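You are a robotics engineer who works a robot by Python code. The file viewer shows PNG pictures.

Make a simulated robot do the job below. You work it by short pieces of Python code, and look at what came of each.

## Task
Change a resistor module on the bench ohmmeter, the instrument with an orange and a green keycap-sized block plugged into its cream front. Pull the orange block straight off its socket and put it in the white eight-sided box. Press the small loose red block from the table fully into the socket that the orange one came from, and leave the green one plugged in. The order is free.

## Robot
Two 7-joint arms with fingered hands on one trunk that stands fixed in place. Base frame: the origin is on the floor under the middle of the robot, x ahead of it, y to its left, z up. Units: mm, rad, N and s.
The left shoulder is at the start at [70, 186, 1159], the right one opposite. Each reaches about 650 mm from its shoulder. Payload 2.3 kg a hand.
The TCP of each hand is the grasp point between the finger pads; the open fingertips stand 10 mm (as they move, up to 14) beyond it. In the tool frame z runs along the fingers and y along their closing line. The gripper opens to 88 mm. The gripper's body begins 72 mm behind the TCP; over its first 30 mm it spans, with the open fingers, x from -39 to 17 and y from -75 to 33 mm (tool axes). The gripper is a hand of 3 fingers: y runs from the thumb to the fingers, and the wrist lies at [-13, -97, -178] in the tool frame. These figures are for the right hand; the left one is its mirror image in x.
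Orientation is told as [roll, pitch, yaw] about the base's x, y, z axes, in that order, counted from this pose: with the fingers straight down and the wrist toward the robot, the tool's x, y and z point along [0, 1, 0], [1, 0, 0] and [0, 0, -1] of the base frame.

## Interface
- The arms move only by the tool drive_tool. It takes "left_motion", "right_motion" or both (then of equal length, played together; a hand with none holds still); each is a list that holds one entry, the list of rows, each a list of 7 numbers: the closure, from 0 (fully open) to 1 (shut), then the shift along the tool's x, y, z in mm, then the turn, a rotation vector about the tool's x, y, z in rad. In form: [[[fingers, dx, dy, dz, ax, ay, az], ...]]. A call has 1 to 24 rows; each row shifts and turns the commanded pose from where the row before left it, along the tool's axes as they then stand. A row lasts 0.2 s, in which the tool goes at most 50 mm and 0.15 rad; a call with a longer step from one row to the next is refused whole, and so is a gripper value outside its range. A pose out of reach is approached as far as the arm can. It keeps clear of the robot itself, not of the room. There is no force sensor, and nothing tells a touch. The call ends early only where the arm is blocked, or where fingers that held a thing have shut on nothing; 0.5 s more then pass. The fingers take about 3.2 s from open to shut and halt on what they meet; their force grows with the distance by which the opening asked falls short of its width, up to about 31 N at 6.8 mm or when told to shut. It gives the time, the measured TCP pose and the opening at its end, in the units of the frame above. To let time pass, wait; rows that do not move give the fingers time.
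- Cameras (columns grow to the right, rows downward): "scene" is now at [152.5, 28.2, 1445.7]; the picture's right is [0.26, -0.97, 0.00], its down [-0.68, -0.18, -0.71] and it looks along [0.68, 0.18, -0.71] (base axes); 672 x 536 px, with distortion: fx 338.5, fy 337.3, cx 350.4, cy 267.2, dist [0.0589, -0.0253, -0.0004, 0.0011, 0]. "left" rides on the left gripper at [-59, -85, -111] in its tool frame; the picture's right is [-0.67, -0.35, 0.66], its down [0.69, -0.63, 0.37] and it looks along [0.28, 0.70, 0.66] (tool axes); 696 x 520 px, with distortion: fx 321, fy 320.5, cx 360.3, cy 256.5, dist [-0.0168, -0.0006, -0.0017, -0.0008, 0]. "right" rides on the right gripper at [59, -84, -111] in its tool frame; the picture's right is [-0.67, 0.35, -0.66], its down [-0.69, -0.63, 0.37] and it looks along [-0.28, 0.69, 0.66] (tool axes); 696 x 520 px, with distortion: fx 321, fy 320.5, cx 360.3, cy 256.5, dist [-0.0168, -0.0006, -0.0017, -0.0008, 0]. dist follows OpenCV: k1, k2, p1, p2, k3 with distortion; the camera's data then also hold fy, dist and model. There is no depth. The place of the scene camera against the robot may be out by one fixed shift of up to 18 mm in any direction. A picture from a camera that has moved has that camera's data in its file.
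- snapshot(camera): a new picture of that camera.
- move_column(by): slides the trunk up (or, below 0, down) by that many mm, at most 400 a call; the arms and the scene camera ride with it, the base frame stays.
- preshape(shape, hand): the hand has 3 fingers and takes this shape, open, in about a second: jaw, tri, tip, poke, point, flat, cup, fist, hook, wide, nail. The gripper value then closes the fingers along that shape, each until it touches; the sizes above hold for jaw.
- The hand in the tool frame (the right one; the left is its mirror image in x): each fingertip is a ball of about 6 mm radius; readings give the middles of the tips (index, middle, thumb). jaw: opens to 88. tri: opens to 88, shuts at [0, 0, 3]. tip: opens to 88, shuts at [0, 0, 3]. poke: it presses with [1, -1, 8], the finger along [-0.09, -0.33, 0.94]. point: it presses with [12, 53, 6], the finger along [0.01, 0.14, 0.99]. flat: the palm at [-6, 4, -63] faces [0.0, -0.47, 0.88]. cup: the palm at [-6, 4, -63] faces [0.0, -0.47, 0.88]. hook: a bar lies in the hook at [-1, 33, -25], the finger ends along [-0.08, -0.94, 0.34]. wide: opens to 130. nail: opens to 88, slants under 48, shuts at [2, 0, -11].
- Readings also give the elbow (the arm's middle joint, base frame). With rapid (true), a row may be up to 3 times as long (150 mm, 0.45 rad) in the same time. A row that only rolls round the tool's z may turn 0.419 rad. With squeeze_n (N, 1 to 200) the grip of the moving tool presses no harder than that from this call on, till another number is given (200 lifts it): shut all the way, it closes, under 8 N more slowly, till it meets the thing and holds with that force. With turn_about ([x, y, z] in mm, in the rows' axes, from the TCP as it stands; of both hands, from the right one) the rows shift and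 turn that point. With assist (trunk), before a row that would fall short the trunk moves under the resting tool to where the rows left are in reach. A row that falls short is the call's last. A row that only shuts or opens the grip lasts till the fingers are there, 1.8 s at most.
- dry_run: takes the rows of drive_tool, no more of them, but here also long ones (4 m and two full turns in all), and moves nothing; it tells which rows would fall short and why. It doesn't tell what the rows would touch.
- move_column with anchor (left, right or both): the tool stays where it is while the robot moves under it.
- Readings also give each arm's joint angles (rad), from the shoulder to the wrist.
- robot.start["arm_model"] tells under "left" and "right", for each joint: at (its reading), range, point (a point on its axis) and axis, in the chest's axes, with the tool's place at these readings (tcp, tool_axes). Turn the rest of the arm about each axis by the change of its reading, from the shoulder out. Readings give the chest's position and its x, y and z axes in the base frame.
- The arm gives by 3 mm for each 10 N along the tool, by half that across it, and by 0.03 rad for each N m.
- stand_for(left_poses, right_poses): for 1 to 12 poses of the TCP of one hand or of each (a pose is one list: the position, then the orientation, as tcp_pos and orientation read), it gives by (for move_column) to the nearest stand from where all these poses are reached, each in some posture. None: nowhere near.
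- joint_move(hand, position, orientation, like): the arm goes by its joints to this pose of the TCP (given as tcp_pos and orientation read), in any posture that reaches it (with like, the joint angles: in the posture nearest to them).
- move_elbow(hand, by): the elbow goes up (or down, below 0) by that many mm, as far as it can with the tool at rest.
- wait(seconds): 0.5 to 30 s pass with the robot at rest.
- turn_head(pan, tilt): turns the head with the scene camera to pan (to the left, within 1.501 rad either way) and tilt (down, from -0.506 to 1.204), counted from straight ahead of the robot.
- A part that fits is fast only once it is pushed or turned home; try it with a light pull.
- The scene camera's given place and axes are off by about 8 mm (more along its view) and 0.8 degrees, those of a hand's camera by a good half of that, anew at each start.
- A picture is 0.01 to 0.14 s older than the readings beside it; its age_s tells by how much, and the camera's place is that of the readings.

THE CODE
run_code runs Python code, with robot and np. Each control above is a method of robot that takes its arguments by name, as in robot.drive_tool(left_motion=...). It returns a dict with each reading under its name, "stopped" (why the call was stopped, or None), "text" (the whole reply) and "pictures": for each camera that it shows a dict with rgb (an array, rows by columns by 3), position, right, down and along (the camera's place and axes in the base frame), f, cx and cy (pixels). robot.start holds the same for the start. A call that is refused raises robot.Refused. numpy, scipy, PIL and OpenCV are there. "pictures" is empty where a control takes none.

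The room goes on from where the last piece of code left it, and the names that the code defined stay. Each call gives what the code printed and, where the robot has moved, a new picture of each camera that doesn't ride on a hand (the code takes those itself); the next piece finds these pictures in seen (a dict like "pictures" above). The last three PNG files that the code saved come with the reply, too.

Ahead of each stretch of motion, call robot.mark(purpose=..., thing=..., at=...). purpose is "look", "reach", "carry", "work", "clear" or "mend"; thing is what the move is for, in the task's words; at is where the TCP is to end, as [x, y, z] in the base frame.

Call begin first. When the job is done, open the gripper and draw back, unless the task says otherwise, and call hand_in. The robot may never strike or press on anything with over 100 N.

Request:
begin()

```text
The code runs in /workdir/runs/start0.
t: 0.0
left_tcp_pos: [270.3, 351.2, 1304.3]
left_orientation: [0.0, 0.001, 0.0]
left_width: 87.7
left_shape: jaw
left_fingertips: [[-5.0, 48.7, 2.7], [9.6, 50.3, 2.8], [0.3, -50.2, 1.2]]
left_joint angles: [2.801, -0.131, -1.634, 1.278, -2.103, 1.85, 1.899]
left_elbow: [145.7, 179.8, 1373.2]
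right_tcp_pos: [378.9, -12.9, 1237.0]
right_orientation: [-0.001, 0.001, 0.0]
right_width: 87.5
right_shape: jaw
right_fingertips: [[5.4, 48.7, 1.7], [-9.3, 49.9, 3.0], [0.7, -50.3, 0.4]]
right_joint angles: [2.971, 0.007, 0.782, 1.398, -0.597, -1.169, 0.853]
right_elbow: [123.2, -171.5, 1380.9]
trunk travel left (down, up): [-717.0, 123.0]
chest position: [2.6, 1.5, 1160.2]
chest axes: [[1.0, 0.0, -0.003], [0.0, 1.0, -0.0016], [0.003, 0.0016, 1.0]]
head pan, tilt: [0.258, 0.784]
at 0 s; pictures: scene
```

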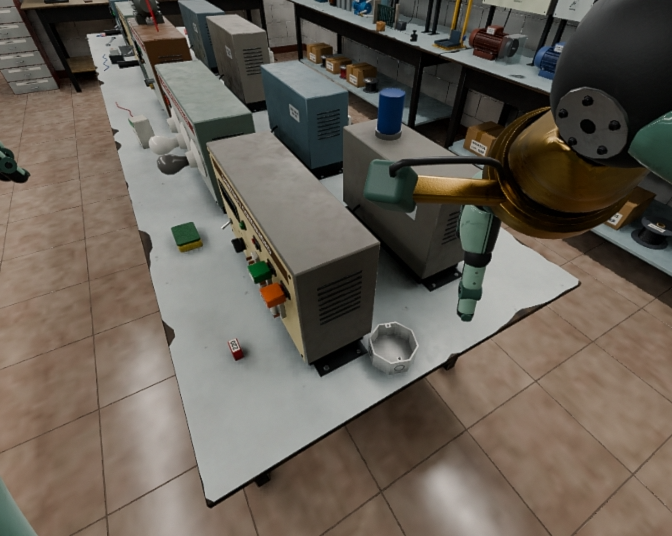

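```python
from PIL import Image
import cv2, json
print({k:v for k,v in robot.start.items() if k not in('pictures','text')})
P={}
for c in ['scene','left','right']:
    r=robot.snapshot(camera=c)
    p=r['pictures'][c]; P[c]=p
    print(c,{k:v for k,v in p.items() if k!='rgb'})
def save(p,name,box=None,s=1):
    im=Image.fromarray(np.asarray(p['rgb']).astype(np.uint8))
    if box: im=im.crop(box)
    if s!=1: im=im.resize((int(im.width*s),int(im.height*s)),Image.BICUBIC)
    im.save(name)
save(P['scene'],'s0.png',(180,200,460,420),4)
save(P['left'],'l0.png');save(P['right'],'r0.png')
```

```text
{'stopped': None, 't': 0.0, 'left_tcp_pos': [270.3, 351.2, 1304.3], 'left_orientation': [0.0, 0.001, 0.0], 'left_width': 87.7, 'left_shape': 'jaw', 'left_fingertips': [[-5.0, 48.7, 2.7], [9.6, 50.3, 2.8], [0.3, -50.2, 1.2]], 'left_joint angles': [2.801, -0.131, -1.634, 1.278, -2.103, 1.85, 1.899], 'left_elbow': [145.7, 179.8, 1373.2], 'right_tcp_pos': [378.9, -12.9, 1237.0], 'right_orientation': [-0.001, 0.001, 0.0], 'right_width': 87.5, 'right_shape': 'jaw', 'right_fingertips': [[5.4, 48.7, 1.7], [-9.3, 49.9, 3.0], [0.7, -50.3, 0.4]], 'right_joint angles': [2.971, 0.007, 0.782, 1.398, -0.597, -1.169, 0.853], 'right_elbow': [123.2, -171.5, 1380.9], 'trunk travel left (down, up)': [-717.0, 123.0], 'chest position': [2.6, 1.5, 1160.2], 'chest axes': [[1.0, 0.0, -0.003], [0.0, 1.0, -0.0016], [0.003, 0.0016, 1.0]], 'head pan, tilt': [0.258, 0.784], 'arm_model': {'left': {'at': [2.80195, -0.1302, -1.63276, 1.27723, -2.10277, 1.84953, 1.89822], 'range': [[-1.15192, 2.96706], [-0.40143, 2.56563], [-2.56563, 2.56563], [0.03491, 2.51327], [-2.86234, 2.86234], [-2.00713, 2.00713], [-3.00197, 3.00197]], 'point': [[66.6, 130.4, 0.1], [66.6, 184.1, 0.2], [89.0, 175.1, 64.4], [141.1, 176.8, 217.6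], [153.8, 228.8, 264.9], [165.3, 359.3, 323.6], [198.6, 359.5, 279.9]], 'axis': [[0.0, -1.0, -0.0016], [-0.9439, -0.0005, 0.3303], [-0.3275, 0.1313, -0.9357], [-0.9447, -0.0619, 0.322], [-0.0798, -0.9091, -0.4089], [-0.7533, 0.3237, -0.5725], [-0.6057, -0.0021, 0.7957]], 'slides': [False, False, False, False, False, False, False], 'tcp': [263.0, 347.1, 146.3], 'tool_axes': [[0.0004, 1.0, 0.003], [1.0, -0.0005, 0.0049], [0.0049, 0.003, -1.0]]}, 'right': {'at': [2.96985, 0.00716, 0.78138, 1.39836, -0.59725, -1.16937, 0.85312], 'range': [[-1.15192, 2.96706], [-0.40143, 2.56563], [-2.56563, 2.56563], [0.03491, 2.51327], [-2.86234, 2.86234], [-2.00713, 2.00713], [-3.00197, 3.00197]], 'point': [[66.6, -134.1, -0.3], [66.6, -187.8, -0.4], [78.1, -188.4, 67.3], [121.1, -173.6, 222.5], [170.8, -129.8, 249.3], [274.1, -30.3, 257.5], [307.4, -30.2, 213.8]], 'axis': [[0.0, -1.0, -0.0016], [0.9858, 0.0003, -0.168], [0.168, -0.0087, 0.9858], [-0.6934, 0.7098, 0.1244], [0.7192, 0.6924, 0.0576], [0.5988, -0.6597, 0.4542], [0.6054, 0.0016, -0.7959]], 'slides': [False, False, False, False, False, False, False], 'tcp': [371.8, -17.2, 80.2], 'tool_axes': [[0.0012, 1.0, 0.003], [1.0, -0.0013, 0.0045], [0.0045, 0.003, -1.0]]}}}
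scene {'position': array([ 152.5,   28.2, 1445.7]), 'right': array([ 2.553e-01, -9.669e-01,  8.000e-04]), 'down': array([-0.6844, -0.1813, -0.7062]), 'along': array([ 0.683 ,  0.1798, -0.708 ]), 'f': 338.5, 'cx': 350.4, 'cy': 267.2, 'fy': 337.3, 'dist': array([ 0.0589, -0.0253, -0.0004,  0.0011,  0.    ]), 'model': 'radial', 'age_s': 0.115}
left {'position': array([ 186. ,  294.4, 1413.2]), 'right': array([-0.3499, -0.6699, -0.6548]), 'down': array([-0.6305,  0.6854, -0.3643]), 'along': array([ 0.6929,  0.2853, -0.6622]), 'f': 321.0, 'cx': 360.3, 'cy': 256.5, 'fy': 320.5, 'dist': array([-0.0168, -0.0006, -0.0017, -0.0008,  0.    ]), 'model': 'radial', 'age_s': 0.096}
right {'position': array([ 294.7,   44.5, 1349.4]), 'right': array([ 0.3484, -0.6714,  0.6541]), 'down': array([-0.6318, -0.6837, -0.3652]), 'along': array([ 0.6924, -0.2861, -0.6624]), 'f': 321.0, 'cx': 360.3, 'cy': 256.5, 'fy': 320.5, 'dist': array([-0.0168, -0.0006, -0.0017, -0.0008,  0.    ]), 'model': 'radial', 'age_s': 0.116}
at 0 s; pictures: s0.png, l0.png, r0.png
```

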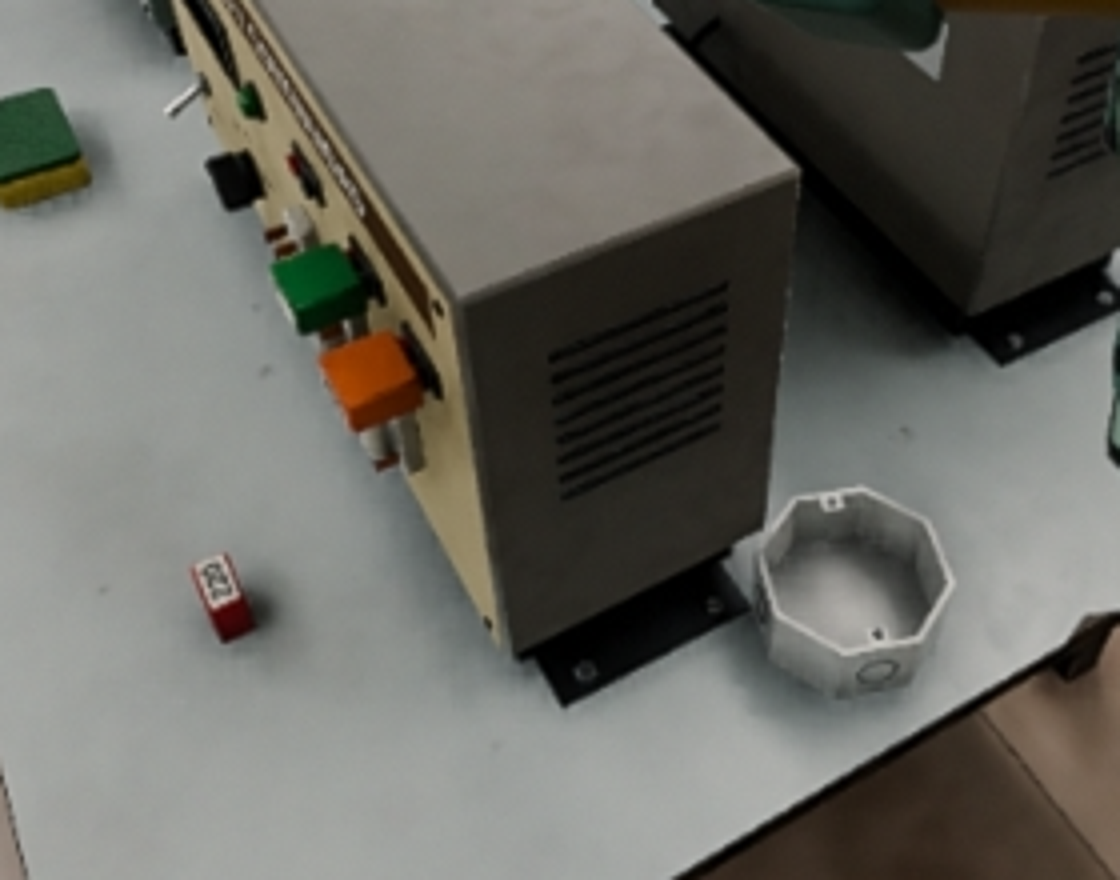

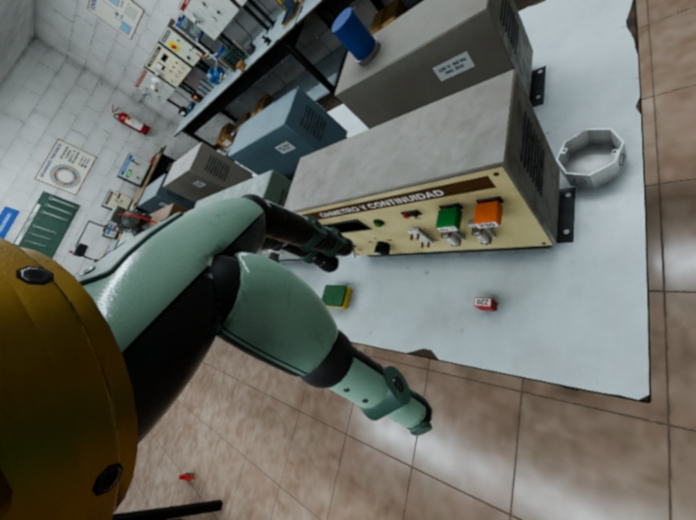

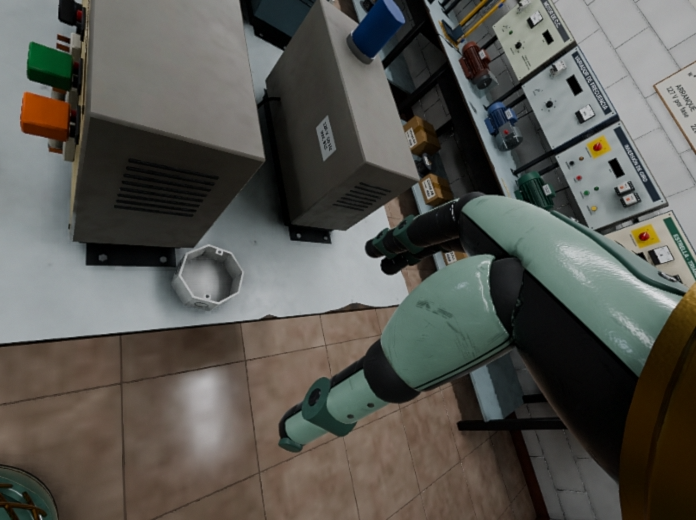

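```python
save(P['left'],'l0.png',(400,160,580,330),6)
save(P['right'],'r0.png',(0,20,260,320),4)
save(P['scene'],'s0.png',(215,245,335,375),8)
```

```text
at 0 s; pictures: l0.png, r0.png, s0.png
```

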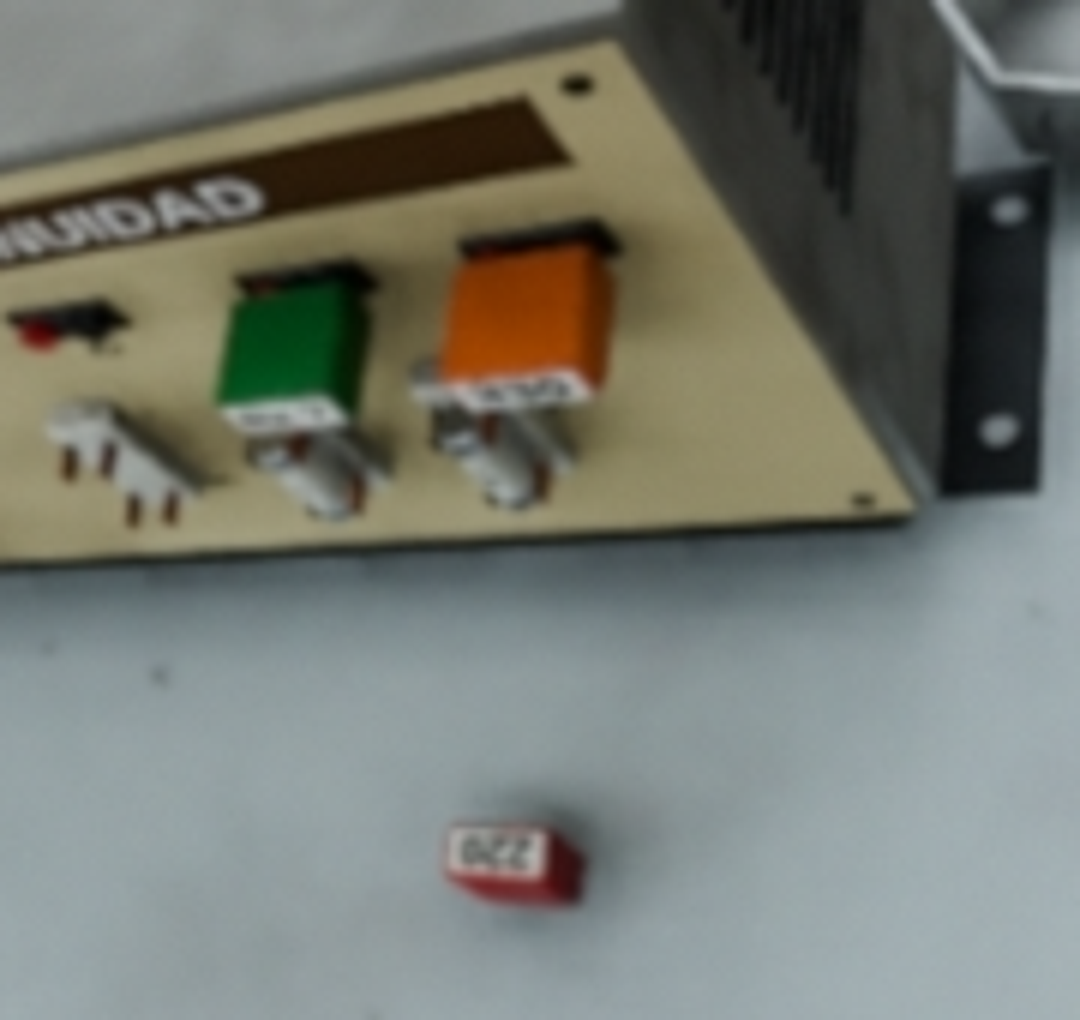

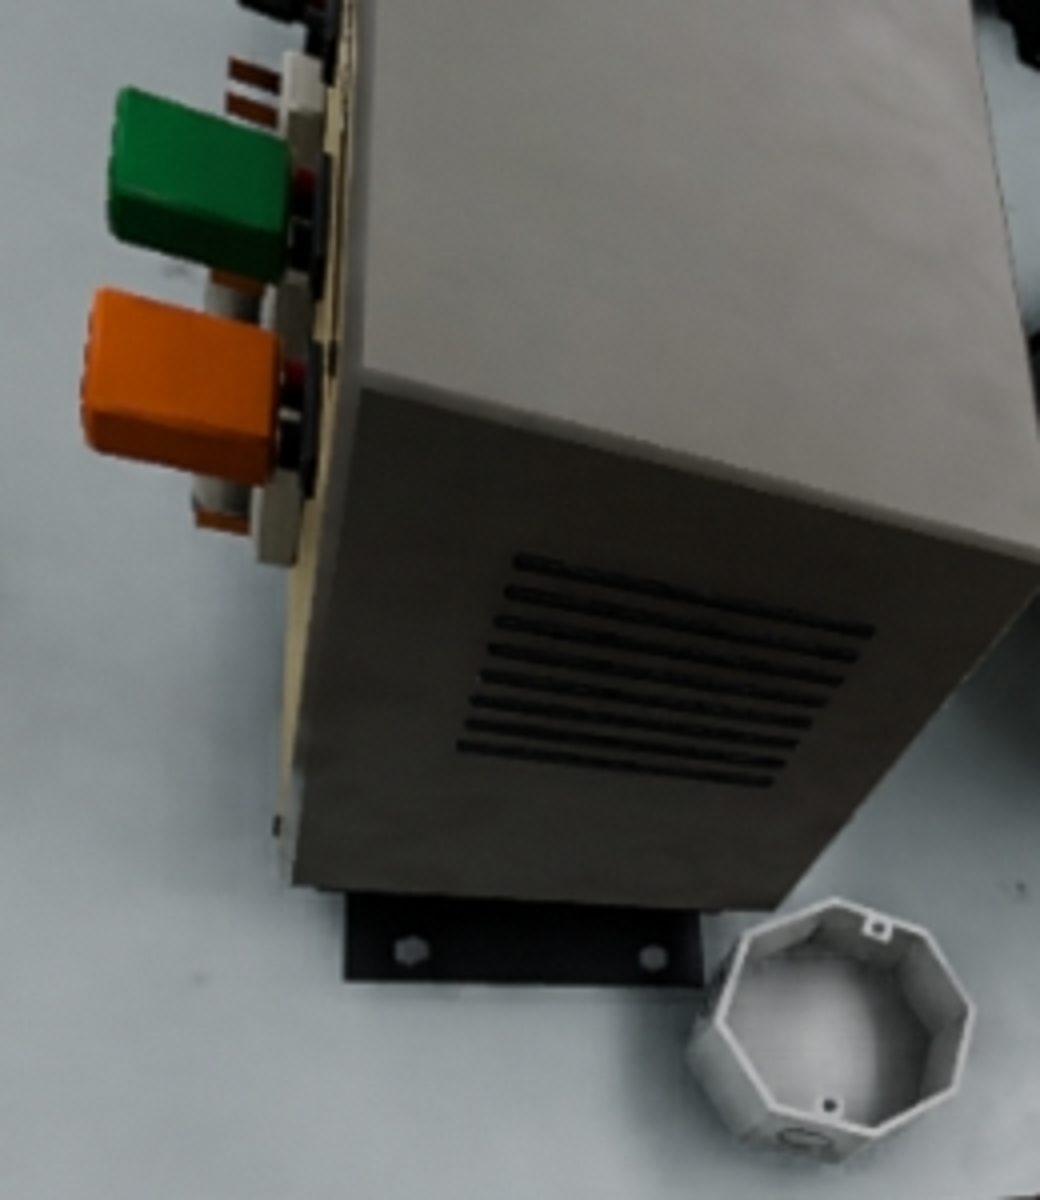

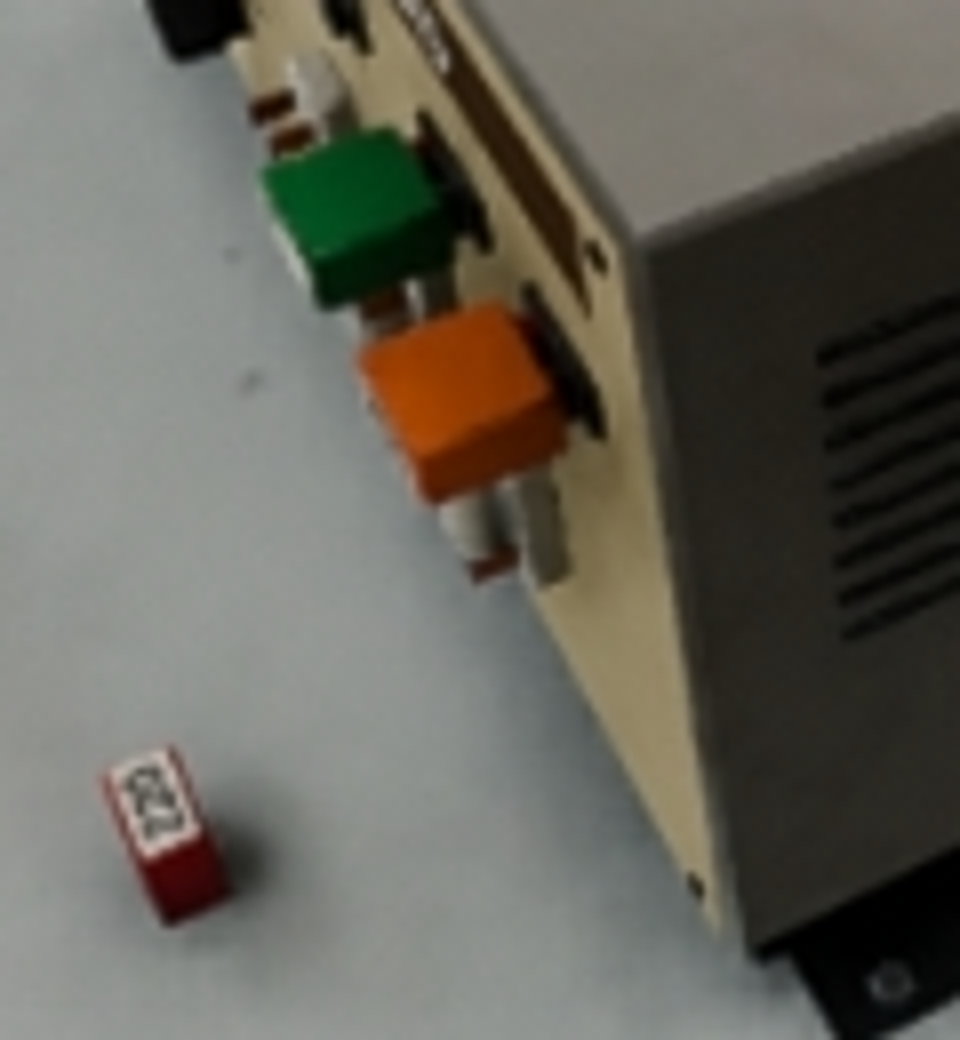

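```python
from scipy.spatial.transform import Rotation as Rot
from scipy.optimize import least_squares
np.set_printoptions(precision=3,suppress=True)
def Kof(p): return np.array([[p['f'],0,p['cx']],[0,p['fy'],p['cy']],[0,0,1.]])
def Rof(p):
    M=np.array([p['right'],p['down'],p['along']]).T
    u,s,vt=np.linalg.svd(M); return u@vt
def ray(p,uv):
    n=cv2.undistortPoints(np.array([[uv]],float),Kof(p),np.array(p['dist'],float))[0,0]
    d=Rof(p)@np.array([n[0],n[1],1.]); return np.array(p['position'],float),d/np.linalg.norm(d)
def proj(p,X):
    X=np.atleast_2d(np.array(X,float)); c=(X-p['position'])@Rof(p)
    return cv2.projectPoints(c,np.zeros(3),np.zeros(3),Kof(p),np.array(p['dist'],float))[0][:,0]
def tri(obs):
    A=np.zeros((3,3));b=np.zeros(3)
    for p,uv in obs:
        o,d=ray(p,uv);M=np.eye(3)-np.outer(d,d);A+=M;b+=M@o
    X=np.linalg.solve(A,b)
    return X,[ (proj(p,X)[0]-uv).round(1) for p,uv in obs]
def onz(p,uv,z):
    o,d=ray(p,uv); return o+d*(z-o[2])/d[2]
def cr(x0,y0,s): return lambda u,v:np.array([x0+u/s-.5,y0+v/s-.5])
S8=cr(215,245,8);S4=cr(180,200,4);R4=cr(0,20,4);L6=cr(400,160,6)
pts={'corner':dict(scene=S8(637,245),right=R4(362,375),left=L6(622,10)),
'bolt1':dict(scene=S8(889,983),right=R4(411,949),left=L6(997,431)),
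'bolt2':dict(scene=S4(714,605),right=R4(653,957),left=L6(1008,208)),
'scrT':dict(scene=S8(597,258),right=R4(331,358),left=L6(577,85)),
'scrB':dict(scene=S8(696,884),right=R4(277,826),left=L6(862,498)),
'o_tff':dict(scene=S8(360,355),right=R4(100,290),left=L6(440,380)),
'o_tfn':dict(scene=S8(420,462),right=R4(85,400),left=L6(580,372)),
'o_tbf':dict(scene=S8(500,302),right=R4(280,333),left=L6(460,262)),
'o_tbn':dict(scene=S8(562,400),right=R4(272,435),left=L6(588,240)),
'g_tff':dict(scene=S8(262,175),right=R4(125,88),left=L6(220,403)),
'g_tfn':dict(scene=S8(312,258),right=R4(110,190),left=L6(335,398)),
'red':dict(scene=S8(153,800),left=L6(497,850)),
'boxhole1':dict(scene=S4(832,502),right=R4(877,927)),
'boxhole2':dict(scene=S4(878,633),right=R4(829,1105)),
'back':dict(scene=S4(797,170),right=np.array([263.,159]),left=np.array([515.,70])),
'farcorner':dict(scene=np.array([207.,143]),left=np.array([283.,207])),
}
X0={}
for k,v in pts.items():
    X,e=tri([(P[c],uv) for c,uv in v.items()]);X0[k]=X;print(k,X,e)
```

```text
corner [ 479.593  204.647 1066.546] [array([-0.3, -0.2]), array([ 2. , -1.6]), array([1.7, 1. ])]
bolt1 [495.452 171.856 770.006] [array([ 0.9, -0.9]), array([ 0.1, -2.1]), array([2.3, 1.4])]
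bolt2 [553.339 113.944 769.036] [array([ 0.8, -0.7]), array([ 0.1, -1.8]), array([2.1, 1.2])]
scrT [ 487.34   218.636 1050.771] [array([-0.5, -0.1]), array([ 2.1, -1. ]), array([1.3, 0.6])]
scrB [484.782 218.801 816.697] [array([ 0.8, -0.4]), array([ 0.3, -2.5]), array([2. , 1.3])]
o_tff [493.184 283.097 996.572] [array([-0.1, -0.2]), array([ 1.6, -1.6]), array([1.5, 0.9])]
o_tfn [469.286 259.429 994.971] [array([-0.8, -0.1]), array([ 2.1, -0.2]), array([0.9, 0.3])]
o_tbf [515.004 259.002 998.658] [array([ 0. , -0.7]), array([ 0.8, -0.7]), array([1.1, 0.9])]
o_tbn [491.927 235.529 998.797] [array([-0.5, -0.9]), array([ 1.7, -0.1]), array([1.5, 1. ])]
g_tff [537.104 327.506 999.476] [array([ 0.2, -0.4]), array([ 0.3, -0.7]), array([0.7, 0.7])]
g_tfn [514.006 304.682 997.952] [array([-0.2,  0.7]), array([ 1. , -1.3]), array([ 0.2, -0.1])]
red [478.541 373.273 808.221] [array([ 0.5, -1.3]), array([1. , 1.2])]
boxhole1 [600.287  58.625 821.708] [array([ 1., -0.]), array([-1.1, -0.6])]
boxhole2 [521.324  21.848 830.538] [array([ 0.9, -0.1]), array([-1.2, -0.5])]
back [ 591.914   93.057 1063.991] [array([0.3, 0.3]), array([-0.1, -0.7]), array([ 0., -0.])]
farcorner [ 791.826  530.849 1098.888] [array([-0.2, -1.6]), array([1.3, 0.9])]
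at 0 s; pictures: none, as the robot has not moved
```

```python
zt=766
for n,uv in dict(c1=(210,503),c2=(580,283),e1=(160,310),e2=(90,40)).items(): print(n,onz(P['scene'],uv,zt))
print('left',onz(P['left'],(650,400),zt),onz(P['left'],(360,343),zt))
# red top corners
for a,b in [((100,775),(443,873)),((172,743),(447,825)),((208,838),(555,824)),((138,868),(552,877))]:
    print(tri([(P['scene'],S8(*a)),(P['left'],L6(*b))]), onz(P['scene'],S8(*a),803),onz(P['left'],L6(*b),803))
print('red bottom',onz(P['scene'],S8(166,925),770),onz(P['scene'],S8(232,896),770))
rim=[(795,495),(862,487),(925,520),(954,580),(918,637),(840,654),(775,617),(758,555)]
B=np.array([onz(P['scene'],S4(*q),822) for q in rim]);print(B,B.mean(0))
rim=[(835,900),(922,930),(973,1010),(955,1090),(873,1135),(775,1105),(717,1020),(745,940)]
B=np.array([onz(P['right'],R4(*q),822) for q in rim]);print(B,B.mean(0))
save(P['left'],'l0.png',(540,110,650,210),8)
AM=robot.start['arm_model']['left']
def fk(q,chest=np.array([2.6,1.5,1160.2]),CA=np.array(robot.start['chest axes']).T,full=False):
    R=np.eye(3);t=np.zeros(3);pts=[]
    for i in range(7):
        a=np.array(AM['axis'][i]);a=a/np.linalg.norm(a);p=np.array(AM['point'][i])
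        pts.append(chest+CA@(R@p+t))
        Ri=Rot.from_rotvec(a*(q[i]-AM['at'][i])).as_matrix()
        t=t+R@(p-Ri@p);R=R@Ri
    pos=chest+CA@(R@np.array(AM['tcp'])+t);Rt=CA@R@np.array(AM['tool_axes']).T
    return (pos,Rt,np.array(pts)) if full else (pos,Rt)
print(fk(robot.start['left_joint angles'],full=True))
R0=np.array([[0,1,0],[1,0,0],[0,0,-1.]]).T
def o2R(o): return Rot.from_euler('xyz',o).as_matrix()@R0
def R2o(R): return Rot.from_matrix(R@R0.T).as_euler('xyz')
```

```text
c1 [216.977 284.01  766.   ]
c2 [ 906.408 -403.066  766.   ]
e1 [541.278 619.514 766.   ]
e2 [2724.899 2821.898  766.   ]
left [222.16  286.161 766.   ] [630.895 695.724 766.   ]
(array([483.768, 391.784, 807.208]), [array([ 0.7, -1.8]), array([1.4, 1.6])]) [481.492 393.298 803.   ] [490.273 392.627 803.   ]
(array([500.687, 381.753, 799.981]), [array([ 0.5, -1.4]), array([1. , 1.2])]) [495.581 379.436 803.   ] [502.594 381.422 803.   ]
(array([472.476, 353.845, 807.598]), [array([ 0.6, -1.6]), array([1.2, 1.4])]) [471.008 355.574 803.   ] [478.402 354.317 803.   ]
(array([457.702, 365.072, 811.648]), [array([ 0.6, -1.5]), array([1.2, 1.4])]) [458.234 369.081 803.   ] [465.215 366.116 803.   ]
red bottom [459.932 370.408 770.   ] [472.452 357.208 770.   ]
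[[598.821  81.38  822.   ]
 [613.839  46.268 822.   ]
 [600.928   9.428 822.   ]
 [567.153 -10.214 822.   ]
 [528.884   3.596 822.   ]
 [509.135  40.258 822.   ]
 [521.166  76.278 822.   ]
 [555.383  92.834 822.   ]] [561.914  42.479 822.   ]
[[597.261  76.484 822.   ]
 [614.24   42.43  822.   ]
 [600.704   2.601 822.   ]
 [565.706 -14.399 822.   ]
 [527.398  -1.213 822.   ]
 [511.996  34.6   822.   ]
 [523.943  72.679 822.   ]
 [556.96   88.213 822.   ]] [562.276  37.674 822.   ]
(array([ 265.91 ,  348.719, 1305.048]), array([[-0.001,  1.   ,  0.001],
       [ 1.   ,  0.001,  0.001],
       [ 0.001,  0.001, -1.   ]]), array([[  69.2  ,  131.9  , 1159.892],
       [  69.201,  185.6  , 1159.906],
       [  91.852,  176.649, 1224.025],
       [ 144.53 ,  178.463, 1377.026],
       [ 157.348,  230.532, 1424.218],
       [ 168.918,  361.114, 1482.724],
       [ 202.038,  361.28 , 1438.887]]))
at 0 s; pictures: l0.png
```

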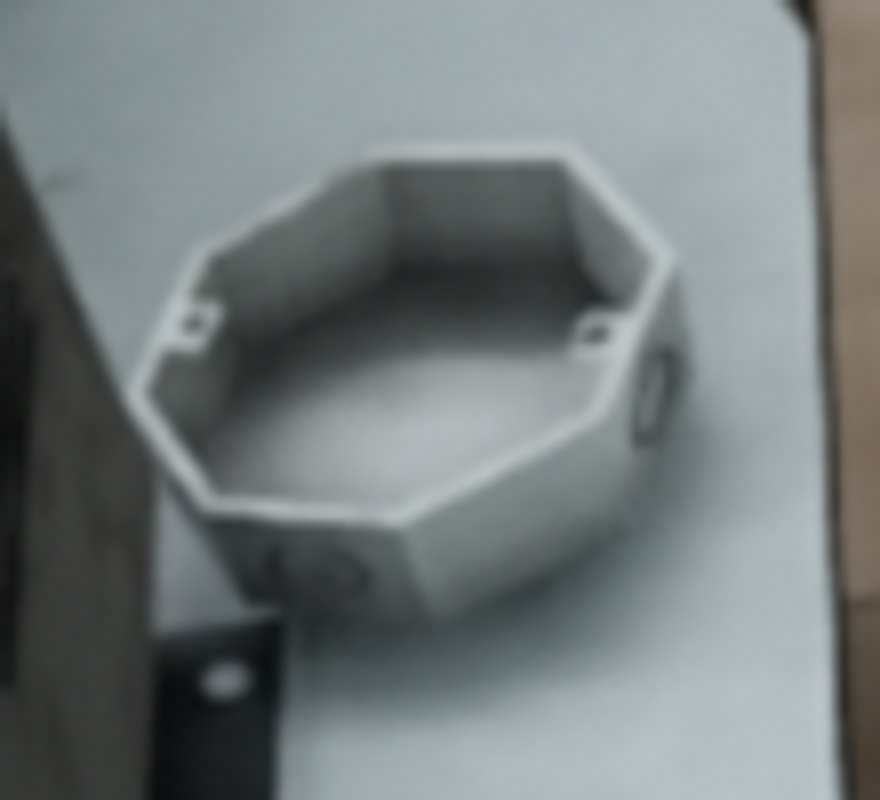

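```python
u=np.array([1,1,0])/2**.5;n=np.array([-1,1,0])/2**.5;up=np.array([0,0,1.])
def Ryz(y,z):
    z=np.array(z,float);z/=np.linalg.norm(z);y=np.array(y,float);y=y-z*(y@z);y/=np.linalg.norm(y);return np.array([np.cross(y,z),y,z]).T
def rv(v): return Rot.from_rotvec(v).as_matrix()
lo,hi=np.array(AM['range']).T
def ik(pos,R,dz,q0,w=0.5):
    ch=np.array([2.6,1.5,1160.2+dz])
    def f(q):
        p,Rt=fk(q,ch);return np.r_[p-pos,200*Rot.from_matrix(Rt@R.T).as_rotvec(),w*(q-q0)]
    s=least_squares(f,np.clip(q0,lo+.06,hi-.06),bounds=(lo+.05,hi-.05))
    return s.x,np.linalg.norm(s.fun[:6]),fk(s.x,ch,full=True)[2]
rng=np.random.default_rng(0)
def show(name,pos,R,dz):
    print(name,R2o(R))
    out=[]
    for q0 in [np.array([0.8,0.7,0,1.2,0,0,0.]),np.array([0.8,0.9,-1,1.2,-1,1,1.]),np.array([0.8,0.9,1,1.2,1,-1,-1.]),np.array(AM['at'])]:
        q,e,pt=ik(pos,R,dz,q0);print('   ',q.round(2),round(e,1),'elb',pt[3].round(),'wr',pt[5].round())
lean=np.radians(15)
G=np.array([488,264,989.])
for dz in [-90]:
    show('yup',G,Ryz(up,-n)@rv([0,lean,0]),dz)
    show('ydown',G,Ryz(-up,-n)@rv([0,lean,0]),dz)
    show('red',np.array([479,373,792.]),Ryz(-n,-up)@rv([0,lean,0]),dz)
    show('box',np.array([562,40,795.]),R0@rv([0,lean,0]),dz)
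```

```text
code5:22: UserWarning: Gimbal lock detected. Setting third angle to zero since it is not possible to uniquely determine all angles.
  show('yup',G,Ryz(up,-n)@rv([0,lean,0]),dz)
yup [-0.524 -1.571  0.   ]
    [ 1.72  0.84  0.28  1.37 -1.3   1.76  0.22] 0.0 elb [ 227.  352. 1072.] wr [340. 364. 892.]
    [ 1.76  0.65 -0.    1.37 -1.04  1.96  0.3 ] 0.0 elb [ 252.  324. 1081.] wr [340. 364. 892.]
    [ 1.03  1.16  1.52  1.37  1.23 -1.25 -2.91] 0.0 elb [ 165.  386. 1010.] wr [341. 364. 892.]
    [ 1.76  0.65 -0.    1.37 -1.04  1.96  0.3 ] 0.0 elb [ 252.  324. 1081.] wr [340. 364. 892.]
code5:23: UserWarning: Gimbal lock detected. Setting third angle to zero since it is not possible to uniquely determine all angles.
  show('ydown',G,Ryz(-up,-n)@rv([0,lean,0]),dz)
ydown [-2.094  1.571  0.   ]
    [ 2.34  0.77  0.02  1.18  0.46 -1.11  1.29] 0.0 elb [ 204.  344. 1168.] wr [ 388.  412. 1086.]
    [ 2.29  0.94  0.33  1.18  0.09 -1.06  1.5 ] 0.0 elb [ 190.  366. 1147.] wr [ 388.  412. 1086.]
    [ 2.3   0.56 -0.29  1.18  0.85 -1.25  1.09] 0.0 elb [ 226.  312. 1180.] wr [ 388.  412. 1086.]
    [ 2.29  0.95  0.35  1.18  0.08 -1.06  1.5 ] 0.0 elb [ 189.  366. 1146.] wr [ 388.  412. 1086.]
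red [ 0.262  0.    -0.785]
    [ 1.67  0.28 -0.8   1.02 -1.36  1.11  0.77] 0.0 elb [ 285.  266. 1075.] wr [387. 418. 967.]
    [ 1.51  0.18 -1.12  1.02 -1.04  1.3   0.85] 0.0 elb [ 290.  246. 1046.] wr [387. 418. 967.]
    [ 1.78  0.93  0.51  1.02  0.   -0.54 -1.77] 0.0 elb [ 216.  362. 1081.] wr [387. 418. 967.]
    [ 1.6   0.23 -0.94  1.02 -1.21  1.19  0.79] 0.0 elb [ 288.  256. 1063.] wr [387. 418. 967.]
box [0.262 0.    0.   ]
    [ 1.36 -0.32  1.17  0.21  1.21  0.92 -2.4 ] 2.7 elb [ 274.   94. 1018.] wr [462.   8. 970.]
    [ 1.41 -0.35  0.64  0.22 -1.4  -0.86  0.75] 2.8 elb [ 274.   94. 1019.] wr [462.   8. 970.]
    [ 1.37 -0.32  1.15  0.21  1.23  0.92 -2.4 ] 2.7 elb [ 273.   94. 1018.] wr [462.   8. 970.]
    [ 1.41 -0.35  0.64  0.22 -1.4  -0.86  0.75] 2.8 elb [ 274.   94. 1019.] wr [462.   8. 970.]
at 0 s; pictures: none, as the robot has not moved
```

```python
import warnings;warnings.filterwarnings('ignore')
print('fuse',tri([(P['scene'],S8(473,578)),(P['right'],R4(196,522)),(P['left'],L6(540,500))]))
print('fusebase',tri([(P['scene'],S8(567,578)),(P['right'],R4(295,565))]))
for k,X in X0.items(): print(k,round(X@u,1),round(X@n,1),round(X[2],1))
lean=np.radians(10);L=rv([0,lean,0])
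Rs=Ryz(-up,-n)@L
ps=np.array(robot.start['left_tcp_pos']);Rst=o2R(robot.start['left_orientation'])
w=Rot.from_matrix(Rst.T@Rs).as_rotvec();print(w,np.linalg.norm(w))
def rows_from(p0,Ra,poses):
    rows=[]
    for g,p,R in poses:
        rows.append([float(g)]+list(map(float,Ra.T@(p-p0)))+list(map(float,Rot.from_matrix(Ra.T@R).as_rotvec())));p0,Ra=p,R
    return rows
pre=G+70*n+np.array([0,0,10])
w2=w*(1-2*np.pi/np.linalg.norm(w))
for ww in (w,w2):
    poses=[(0,ps+(pre+[0,0,90]-ps)*s,Rst@rv(ww*s)) for s in np.linspace(0,1,25)[1:]]
    r=robot.dry_run(left_motion=[rows_from(ps,Rst,poses)]);print(r['text'])
    q=np.array(AM['at'])
    for i,(g,p,R) in enumerate(poses):
        q,e,pt=ik(p,R,0,q)
        if i%4==3: print(q.round(2),round(e,1),pt[3].round(),pt[5].round())
qe,e,pt=ik(pre,Rs,-90,np.array([2.3,0.77,0,1.2,0.46,-1.1,1.3]));print(qe,e)
for s in np.linspace(0,1,9): print(fk(np.array(AM['at'])*(1-s)+qe*s,np.array([2.6,1.5,1070.2]))[0])
```

```text
fuse (array([518.511, 285.575, 882.269]), [array([ 0.7, -0.5]), array([ 0.5, -2.2]), array([1.7, 1.3])])
fusebase (array([539.356, 272.816, 856.612]), [array([0.4, 0.3]), array([-0.4, -0.8])])
corner 483.8 -194.4 1066.5
bolt1 471.9 -228.8 770.0
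bolt2 471.8 -310.7 769.0
scrT 499.2 -190.0 1050.8
scrB 497.5 -188.1 816.7
o_tff 548.9 -148.6 996.6
o_tfn 515.3 -148.4 995.0
o_tbf 547.3 -181.0 998.7
o_tbn 514.4 -181.3 998.8
g_tff 611.4 -148.2 999.5
g_tfn 578.9 -148.0 998.0
red 602.3 -74.4 808.2
boxhole1 465.9 -383.0 821.7
boxhole2 384.1 -353.2 830.5
back 484.3 -352.7 1064.0
farcorner 935.3 -184.5 1098.9
[ 0.855 -1.644 -1.642] 2.4760389658215756
left hand would fall short: row 14, 15, 16, 17, 18, 19, 20, 21, 22, 23, 24 (row 14: joint 6, 7 at its end (1 is at the shoulder); short by 12.0 mm and 0.105 rad; another posture of the arm reaches the last pose; with assist the robot looks for a place from which the rows are in reach)
left fingertips at the last pose, as now bent (base frame): [[443.0, 314.0, 1040.0], [432.0, 305.0, 1039.0], [438.0, 312.0, 1139.0]]
[ 2.64 -0.06 -1.61  1.25 -2.06  1.87  2.26] 0.0 [ 179.  196. 1362.] [ 221.  384. 1452.]
[ 2.5   0.02 -1.56  1.23 -2.    1.9   2.62] 0.0 [ 206.  214. 1343.] [ 260.  407. 1411.]
[ 2.35  0.1  -1.52  1.23 -1.88  1.96  2.95] 0.5 [ 231.  231. 1317.] [ 289.  430. 1361.]
[ 2.19  0.08 -1.5   1.56 -1.72  1.96  2.95] 43.7 [ 254.  226. 1290.] [ 271.  438. 1284.]
[ 2.09  0.12 -1.35  1.81 -1.57  1.96  2.95] 88.5 [ 266.  236. 1267.] [ 243.  437. 1201.]
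[ 2.65  1.3   0.3   1.36 -0.38 -1.1   1.76] 0.0 [ 121.  404. 1210.] [ 326.  452. 1186.]
left hand would fall short: row 5, 6, 7, 8, 9, 10, 11, 12, 13, 14, 15, 16, 17, 18, 19, 20, 21, 22, 23, 24 (row 5: the arm would meet the robot's body; short by 5.0 mm and 0.07 rad; another posture of the arm reaches the last pose; with assist the robot looks for a place from which the rows are in reach)
left fingertips at the last pose, as now bent (base frame): [[443.0, 313.0, 1039.0], [432.0, 304.0, 1038.0], [438.0, 311.0, 1138.0]]
[ 2.84 -0.34 -1.51  1.76 -1.95  1.56  1.14] 0.0 [ 136.  131. 1373.] [ 165.  336. 1421.]
[ 2.92 -0.35 -1.35  2.11 -1.75  1.44  0.25] 0.0 [ 124.  129. 1376.] [ 160.  336. 1349.]
[ 2.9  -0.12 -1.22  2.22 -1.63  1.49 -0.67] 0.0 [ 132.  180. 1381.] [ 172.  363. 1279.]
[ 2.77  0.18 -1.08  2.07 -1.7   1.53 -1.41] 0.0 [ 159.  246. 1362.] [ 206.  402. 1226.]
[ 2.57  0.37 -0.92  1.74 -1.84  1.53 -1.92] 0.0 [ 193.  285. 1327.] [ 261.  437. 1196.]
[ 2.34  0.43 -0.78  1.36 -1.96  1.5  -2.3 ] 0.0 [ 225.  295. 1288.] [ 326.  452. 1186.]
[ 2.661  0.873 -0.281  1.362  0.41  -1.105  1.242] 0.001822200433645214
[ 266.039  348.834 1215.156]
[ 356.26   399.907 1223.963]
[ 418.301  452.988 1242.805]
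[ 442.842  517.997 1240.496]
[ 439.769  576.323 1189.458]
[ 429.124  590.276 1093.686]
[427.203 534.594 996.156]
[435.414 424.313 954.337]
[438.504 313.498 999.   ]
at 0 s; pictures: scene
```

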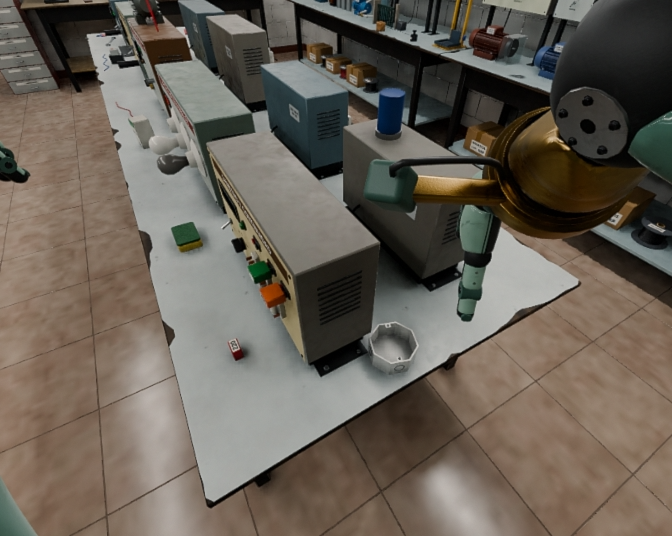

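```python
q0=np.array(robot.start['left_joint angles'])
def dev(qe,dz=0):
    ch=np.array([2.6,1.5,1160.2+dz]);T=np.array([fk(q0*(1-s)+qe*s,ch)[0] for s in np.linspace(0,1,21)])
    a,b=T[0],T[-1];d=(b-a);t=np.clip((T-a)@d/(d@d),0,1);e=np.linalg.norm(T-a-np.outer(t,d),axis=1)
    return e.max().round(),(T[:,2].min()-b[2]).round(),np.linalg.norm(np.diff(T,axis=0),axis=1).sum().round()
for mid in [(410,380,1130),(420,400,1140),(430,420,1130)]:
  for yaw in (0,20,35):
    Rm=rv([0,0,np.radians(yaw)])@Rs
    for s in ([2.6,0.87,-0.3,1.36,0.4,-1.1,1.24],[2.4,1.3,0.5,1.3,-0.4,-1.1,1.8]):
        qe,e,pt=ik(np.array(mid,float),Rm,0,np.array(s))
        print(mid,yaw,qe.round(2),round(e,1),dev(qe),pt[3].round())
```

```text
(410, 380, 1130) 0 [ 2.68  0.94 -0.37  0.99  0.36 -1.47  1.3 ] 0.0 (np.float64(284.0), np.float64(-45.0), np.float64(818.0)) [ 146.  375. 1266.]
(410, 380, 1130) 0 [ 2.6   1.34  0.53  0.99 -0.48 -1.5   1.73] 0.0 (np.float64(216.0), np.float64(-46.0), np.float64(662.0)) [ 119.  406. 1204.]
(410, 380, 1130) 20 [ 2.92  0.66 -0.76  1.54  0.75 -1.08  1.19] 0.0 (np.float64(279.0), np.float64(-33.0), np.float64(816.0)) [ 124.  338. 1324.]
(410, 380, 1130) 20 [ 2.56  1.72  1.03  1.54 -1.1  -1.31  2.41] 0.0 (np.float64(129.0), np.float64(-39.0), np.float64(496.0)) [  71.  415. 1141.]
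(410, 380, 1130) 35 [ 2.92  0.43 -0.87  1.84  1.12 -0.91  1.07] 0.0 (np.float64(264.0), np.float64(-26.0), np.float64(809.0)) [ 128.  297. 1352.]
(410, 380, 1130) 35 [ 2.5   1.83  1.15  1.84 -1.39 -1.2   2.85] 0.0 (np.float64(126.0), np.float64(-53.0), np.float64(498.0)) [  54.  412. 1124.]
(420, 400, 1140) 0 [ 2.41  0.95 -0.22  0.63  0.43 -1.67  1.35] 0.0 (np.float64(276.0), np.float64(-47.0), np.float64(820.0)) [ 172.  375. 1240.]
(420, 400, 1140) 0 [ 2.32  1.17  0.6   0.63 -0.27 -1.65  1.59] 0.0 (np.float64(220.0), np.float64(-48.0), np.float64(708.0)) [ 156.  391. 1215.]
(420, 400, 1140) 20 [ 2.92  0.76 -0.67  1.35  0.59 -1.12  1.35] 0.0 (np.float64(277.0), np.float64(-30.0), np.float64(795.0)) [ 121.  354. 1307.]
(420, 400, 1140) 20 [ 2.66  1.62  0.9   1.35 -1.02 -1.34  2.31] 0.0 (np.float64(129.0), np.float64(-26.0), np.float64(495.0)) [  85.  415. 1159.]
(420, 400, 1140) 35 [ 2.92  0.51 -0.84  1.68  0.99 -0.92  1.21] 0.0 (np.float64(266.0), np.float64(-23.0), np.float64(794.0)) [ 127.  311. 1344.]
(420, 400, 1140) 35 [ 2.55  1.76  1.1   1.68 -1.34 -1.22  2.76] 0.0 (np.float64(117.0), np.float64(-36.0), np.float64(466.0)) [  65.  414. 1135.]
(430, 420, 1130) 0 [ 2.02  0.97 -0.05  0.21  0.59 -1.84  1.4 ] 7.6 (np.float64(271.0), np.float64(-50.0), np.float64(832.0)) [ 195.  375. 1194.]
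(430, 420, 1130) 0 [ 1.96  1.05  0.81  0.21 -0.19 -1.83  1.49] 7.6 (np.float64(239.0), np.float64(-44.0), np.float64(751.0)) [ 195.  375. 1194.]
(430, 420, 1130) 20 [ 2.84  0.89 -0.54  1.17  0.47 -1.16  1.42] 0.0 (np.float64(269.0), np.float64(-28.0), np.float64(783.0)) [ 129.  371. 1283.]
(430, 420, 1130) 20 [ 2.71  1.52  0.69  1.17 -0.86 -1.3   2.14] 0.0 (np.float64(145.0), np.float64(-20.0), np.float64(530.0)) [  96.  413. 1175.]
(430, 420, 1130) 35 [ 2.92  0.65 -0.76  1.55  0.83 -0.87  1.3 ] 0.0 (np.float64(264.0), np.float64(-19.0), np.float64(779.0)) [ 124.  337. 1324.]
(430, 420, 1130) 35 [ 2.56  1.72  1.03  1.55 -1.28 -1.18  2.64] 0.0 (np.float64(104.0), np.float64(-21.0), np.float64(451.0)) [  72.  415. 1142.]
at 0 s; pictures: none, as the robot has not moved
```

```python
Rred=Ryz(-n,-up)@L
Rbox=o2R([0,np.radians(-10),np.radians(-20)])
def pose(p,R): return [float(x) for x in list(p)+list(R2o(R))]
print(np.abs(o2R(R2o(Rs))-Rs).max())
r=robot.stand_for(left_poses=[pose(G,Rs),pose(G+60*n,Rs),pose([479,373,788],Rred),pose([562,40,790],Rbox),pose([562,40,870],Rbox)]);print(r['text'])
for dz in(-60,-90,-120):
  for nm,p,R,s in [('sock',G,Rs,[2.4,1.3,0.5,1.3,-0.4,-1.1,1.8]),('red',[479,373,788],Rred,[1.78,0.93,0.51,1.02,0,-0.54,-1.77]),('box',[562,40,790],Rbox,[1.6,0.1,0.8,0.8,0,-0.6,-1.2])]:
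    q,e,pt=ik(np.array(p,float),R,dz,np.array(s));print(dz,nm,q.round(2),round(e,1),pt[3].round(),pt[5].round())
```

```text
2.220446049250313e-16
by: -100.0
-60 sock [ 2.15  1.13  0.64  1.32 -0.24 -0.88  1.69] 0.0 [ 172.  386. 1145.] [ 376.  402. 1086.]
-60 red [ 1.5   0.82  0.63  0.68  0.12 -0.74 -1.81] 0.0 [ 233.  344. 1070.] [398. 429. 965.]
-60 box [ 1.6  -0.11  0.3   0.88  0.5   0.08 -0.87] 0.0 [ 297.  155. 1085.] [448.  95. 948.]
-90 sock [ 2.26  1.12  0.61  1.32 -0.28 -0.93  1.78] 0.0 [ 168.  386. 1126.] [ 376.  402. 1086.]
-90 red [ 1.68  0.87  0.55  0.82  0.05 -0.72 -1.74] 0.0 [ 227.  353. 1067.] [398. 429. 965.]
-90 box [ 1.73 -0.11  0.28  1.    0.51  0.08 -0.84] 0.0 [ 297.  155. 1085.] [448.  95. 948.]
-120 sock [ 2.34  1.1   0.6   1.3  -0.3  -0.99  1.85] 0.0 [ 165.  383. 1107.] [ 376.  402. 1086.]
-120 red [ 1.83  0.89  0.46  0.91 -0.01 -0.72 -1.67] 0.0 [ 221.  357. 1060.] [398. 429. 965.]
-120 box [ 1.85 -0.12  0.25  1.09  0.51  0.05 -0.77] 0.0 [ 293.  153. 1082.] [448.  95. 948.]
at 0 s; pictures: scene
```

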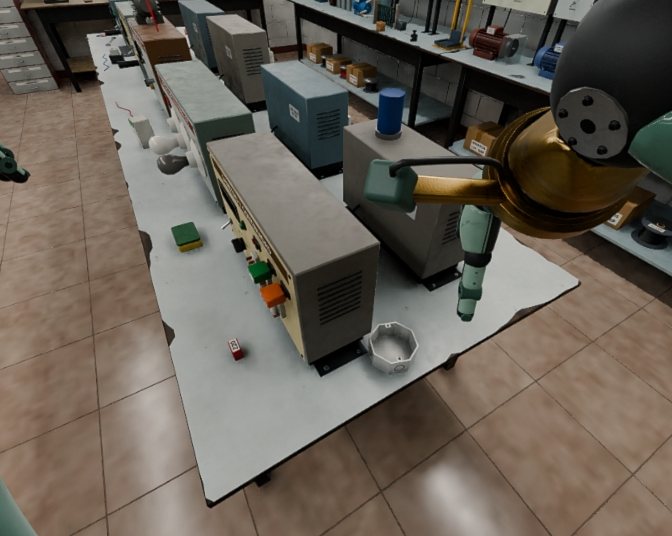

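```python
V=[]  # (name, picture, tcp pos, tcp R)
def upd(r):
    global cur,curR,last
    last=r;cur=np.array(r['left_tcp_pos'],float);curR=o2R(r['left_orientation'])
    print('t',r['t'],'stop',r['stopped'],'pos',cur,'unz',round(cur@u,1),round(cur@n,1),'ori',r['left_orientation'],'w',r['left_width'],'q',r['left_joint angles'],'chest',r['chest position'],'tips',r['left_fingertips'])
PIC={}
def snap(name,cams=('left',)):
    for c in cams:
        r=robot.snapshot(camera=c);p=r['pictures'][c];p['tcp']=cur.copy();p['R']=curR.copy();PIC[name+'_'+c]=p
    return PIC[name+'_'+cams[0]]
for c in P: PIC['0_'+c]=P[c];P[c]['tcp']=ps;P[c]['R']=Rst
mid=np.array([415,380,1135.]);Rm=rv([0,0,np.radians(15)])@Rs
qe,e,pt=ik(mid,Rm,0,np.array([2.4,1.3,0.5,1.3,-0.4,-1.1,1.8]));print(qe,e,dev(qe))
robot.mark(purpose='reach',thing='orange block',at=[488,264,989])
r=robot.joint_move(hand='left',position=list(map(float,mid)),orientation=list(map(float,R2o(Rm))),like=list(map(float,qe)));upd(r)
snap('1')
if r['stopped'] is None:
    r=robot.move_column(by=-100);upd(r);print(r['text'])
    snap('2',('left','right','scene'))
    save(PIC['1_left'],'a.png');save(PIC['2_left'],'b.png',s=1.5);save(PIC['2_right'],'c.png')
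```

```text
[ 2.645  1.627  0.888  1.39  -0.975 -1.35   2.262] 0.004137775973535535 (np.float64(141.0), np.float64(-35.0), np.float64(515.0))
t 5.2 stop None pos [ 415.   381.  1134.8] unz 562.9 -24.0 ori [0.256, 1.568, 2.701] w 87.6 q [2.759, 1.658, 0.829, 1.431, -1.025, -1.379, 2.309] chest [3.9, 3.8, 1159.1] tips [[-5.0, 48.7, 2.7], [9.6, 50.3, 2.8], [0.3, -50.2, 1.2]]
t 7.0 stop None pos [ 415.3  379.8 1035.2] unz 562.2 -25.1 ori [-0.102, 1.569, 2.343] w 87.6 q [2.667, 1.653, 0.909, 1.435, -1.012, -1.368, 2.306] chest [3.0, 3.6, 1059.6] tips [[-5.0, 48.7, 2.7], [9.6, 50.3, 2.8], [0.3, -50.2, 1.2]]
t: 7.0
left_tcp_pos: [415.3, 379.8, 1035.2]
left_orientation: [-0.102, 1.569, 2.343]
left_width: 87.6
left_shape: jaw
left_fingertips: [[-5.0, 48.7, 2.7], [9.6, 50.3, 2.8], [0.3, -50.2, 1.2]]
left_joint angles: [2.667, 1.653, 0.909, 1.435, -1.012, -1.368, 2.306]
left_elbow: [79.7, 415.6, 1051.9]
right_tcp_pos: [380.0, -12.3, 1138.8]
right_orientation: [-0.003, 0.001, 0.0]
right_width: 87.6
right_shape: jaw
right_fingertips: [[5.4, 48.7, 1.7], [-9.3, 49.9, 3.0], [0.7, -50.3, 0.4]]
right_joint angles: [2.971, 0.012, 0.78, 1.403, -0.599, -1.168, 0.85]
right_elbow: [124.6, -172.9, 1282.7]
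trunk travel left (down, up): [-617.0, 223.0]
chest position: [3.0, 3.6, 1059.6]
chest axes: [[1.0, 0.0, -0.003], [0.0, 1.0, -0.0033], [0.003, 0.0033, 1.0]]
head pan, tilt: [0.258, 0.784]
at 7 s; pictures: scene, a.png, b.png, c.png
```

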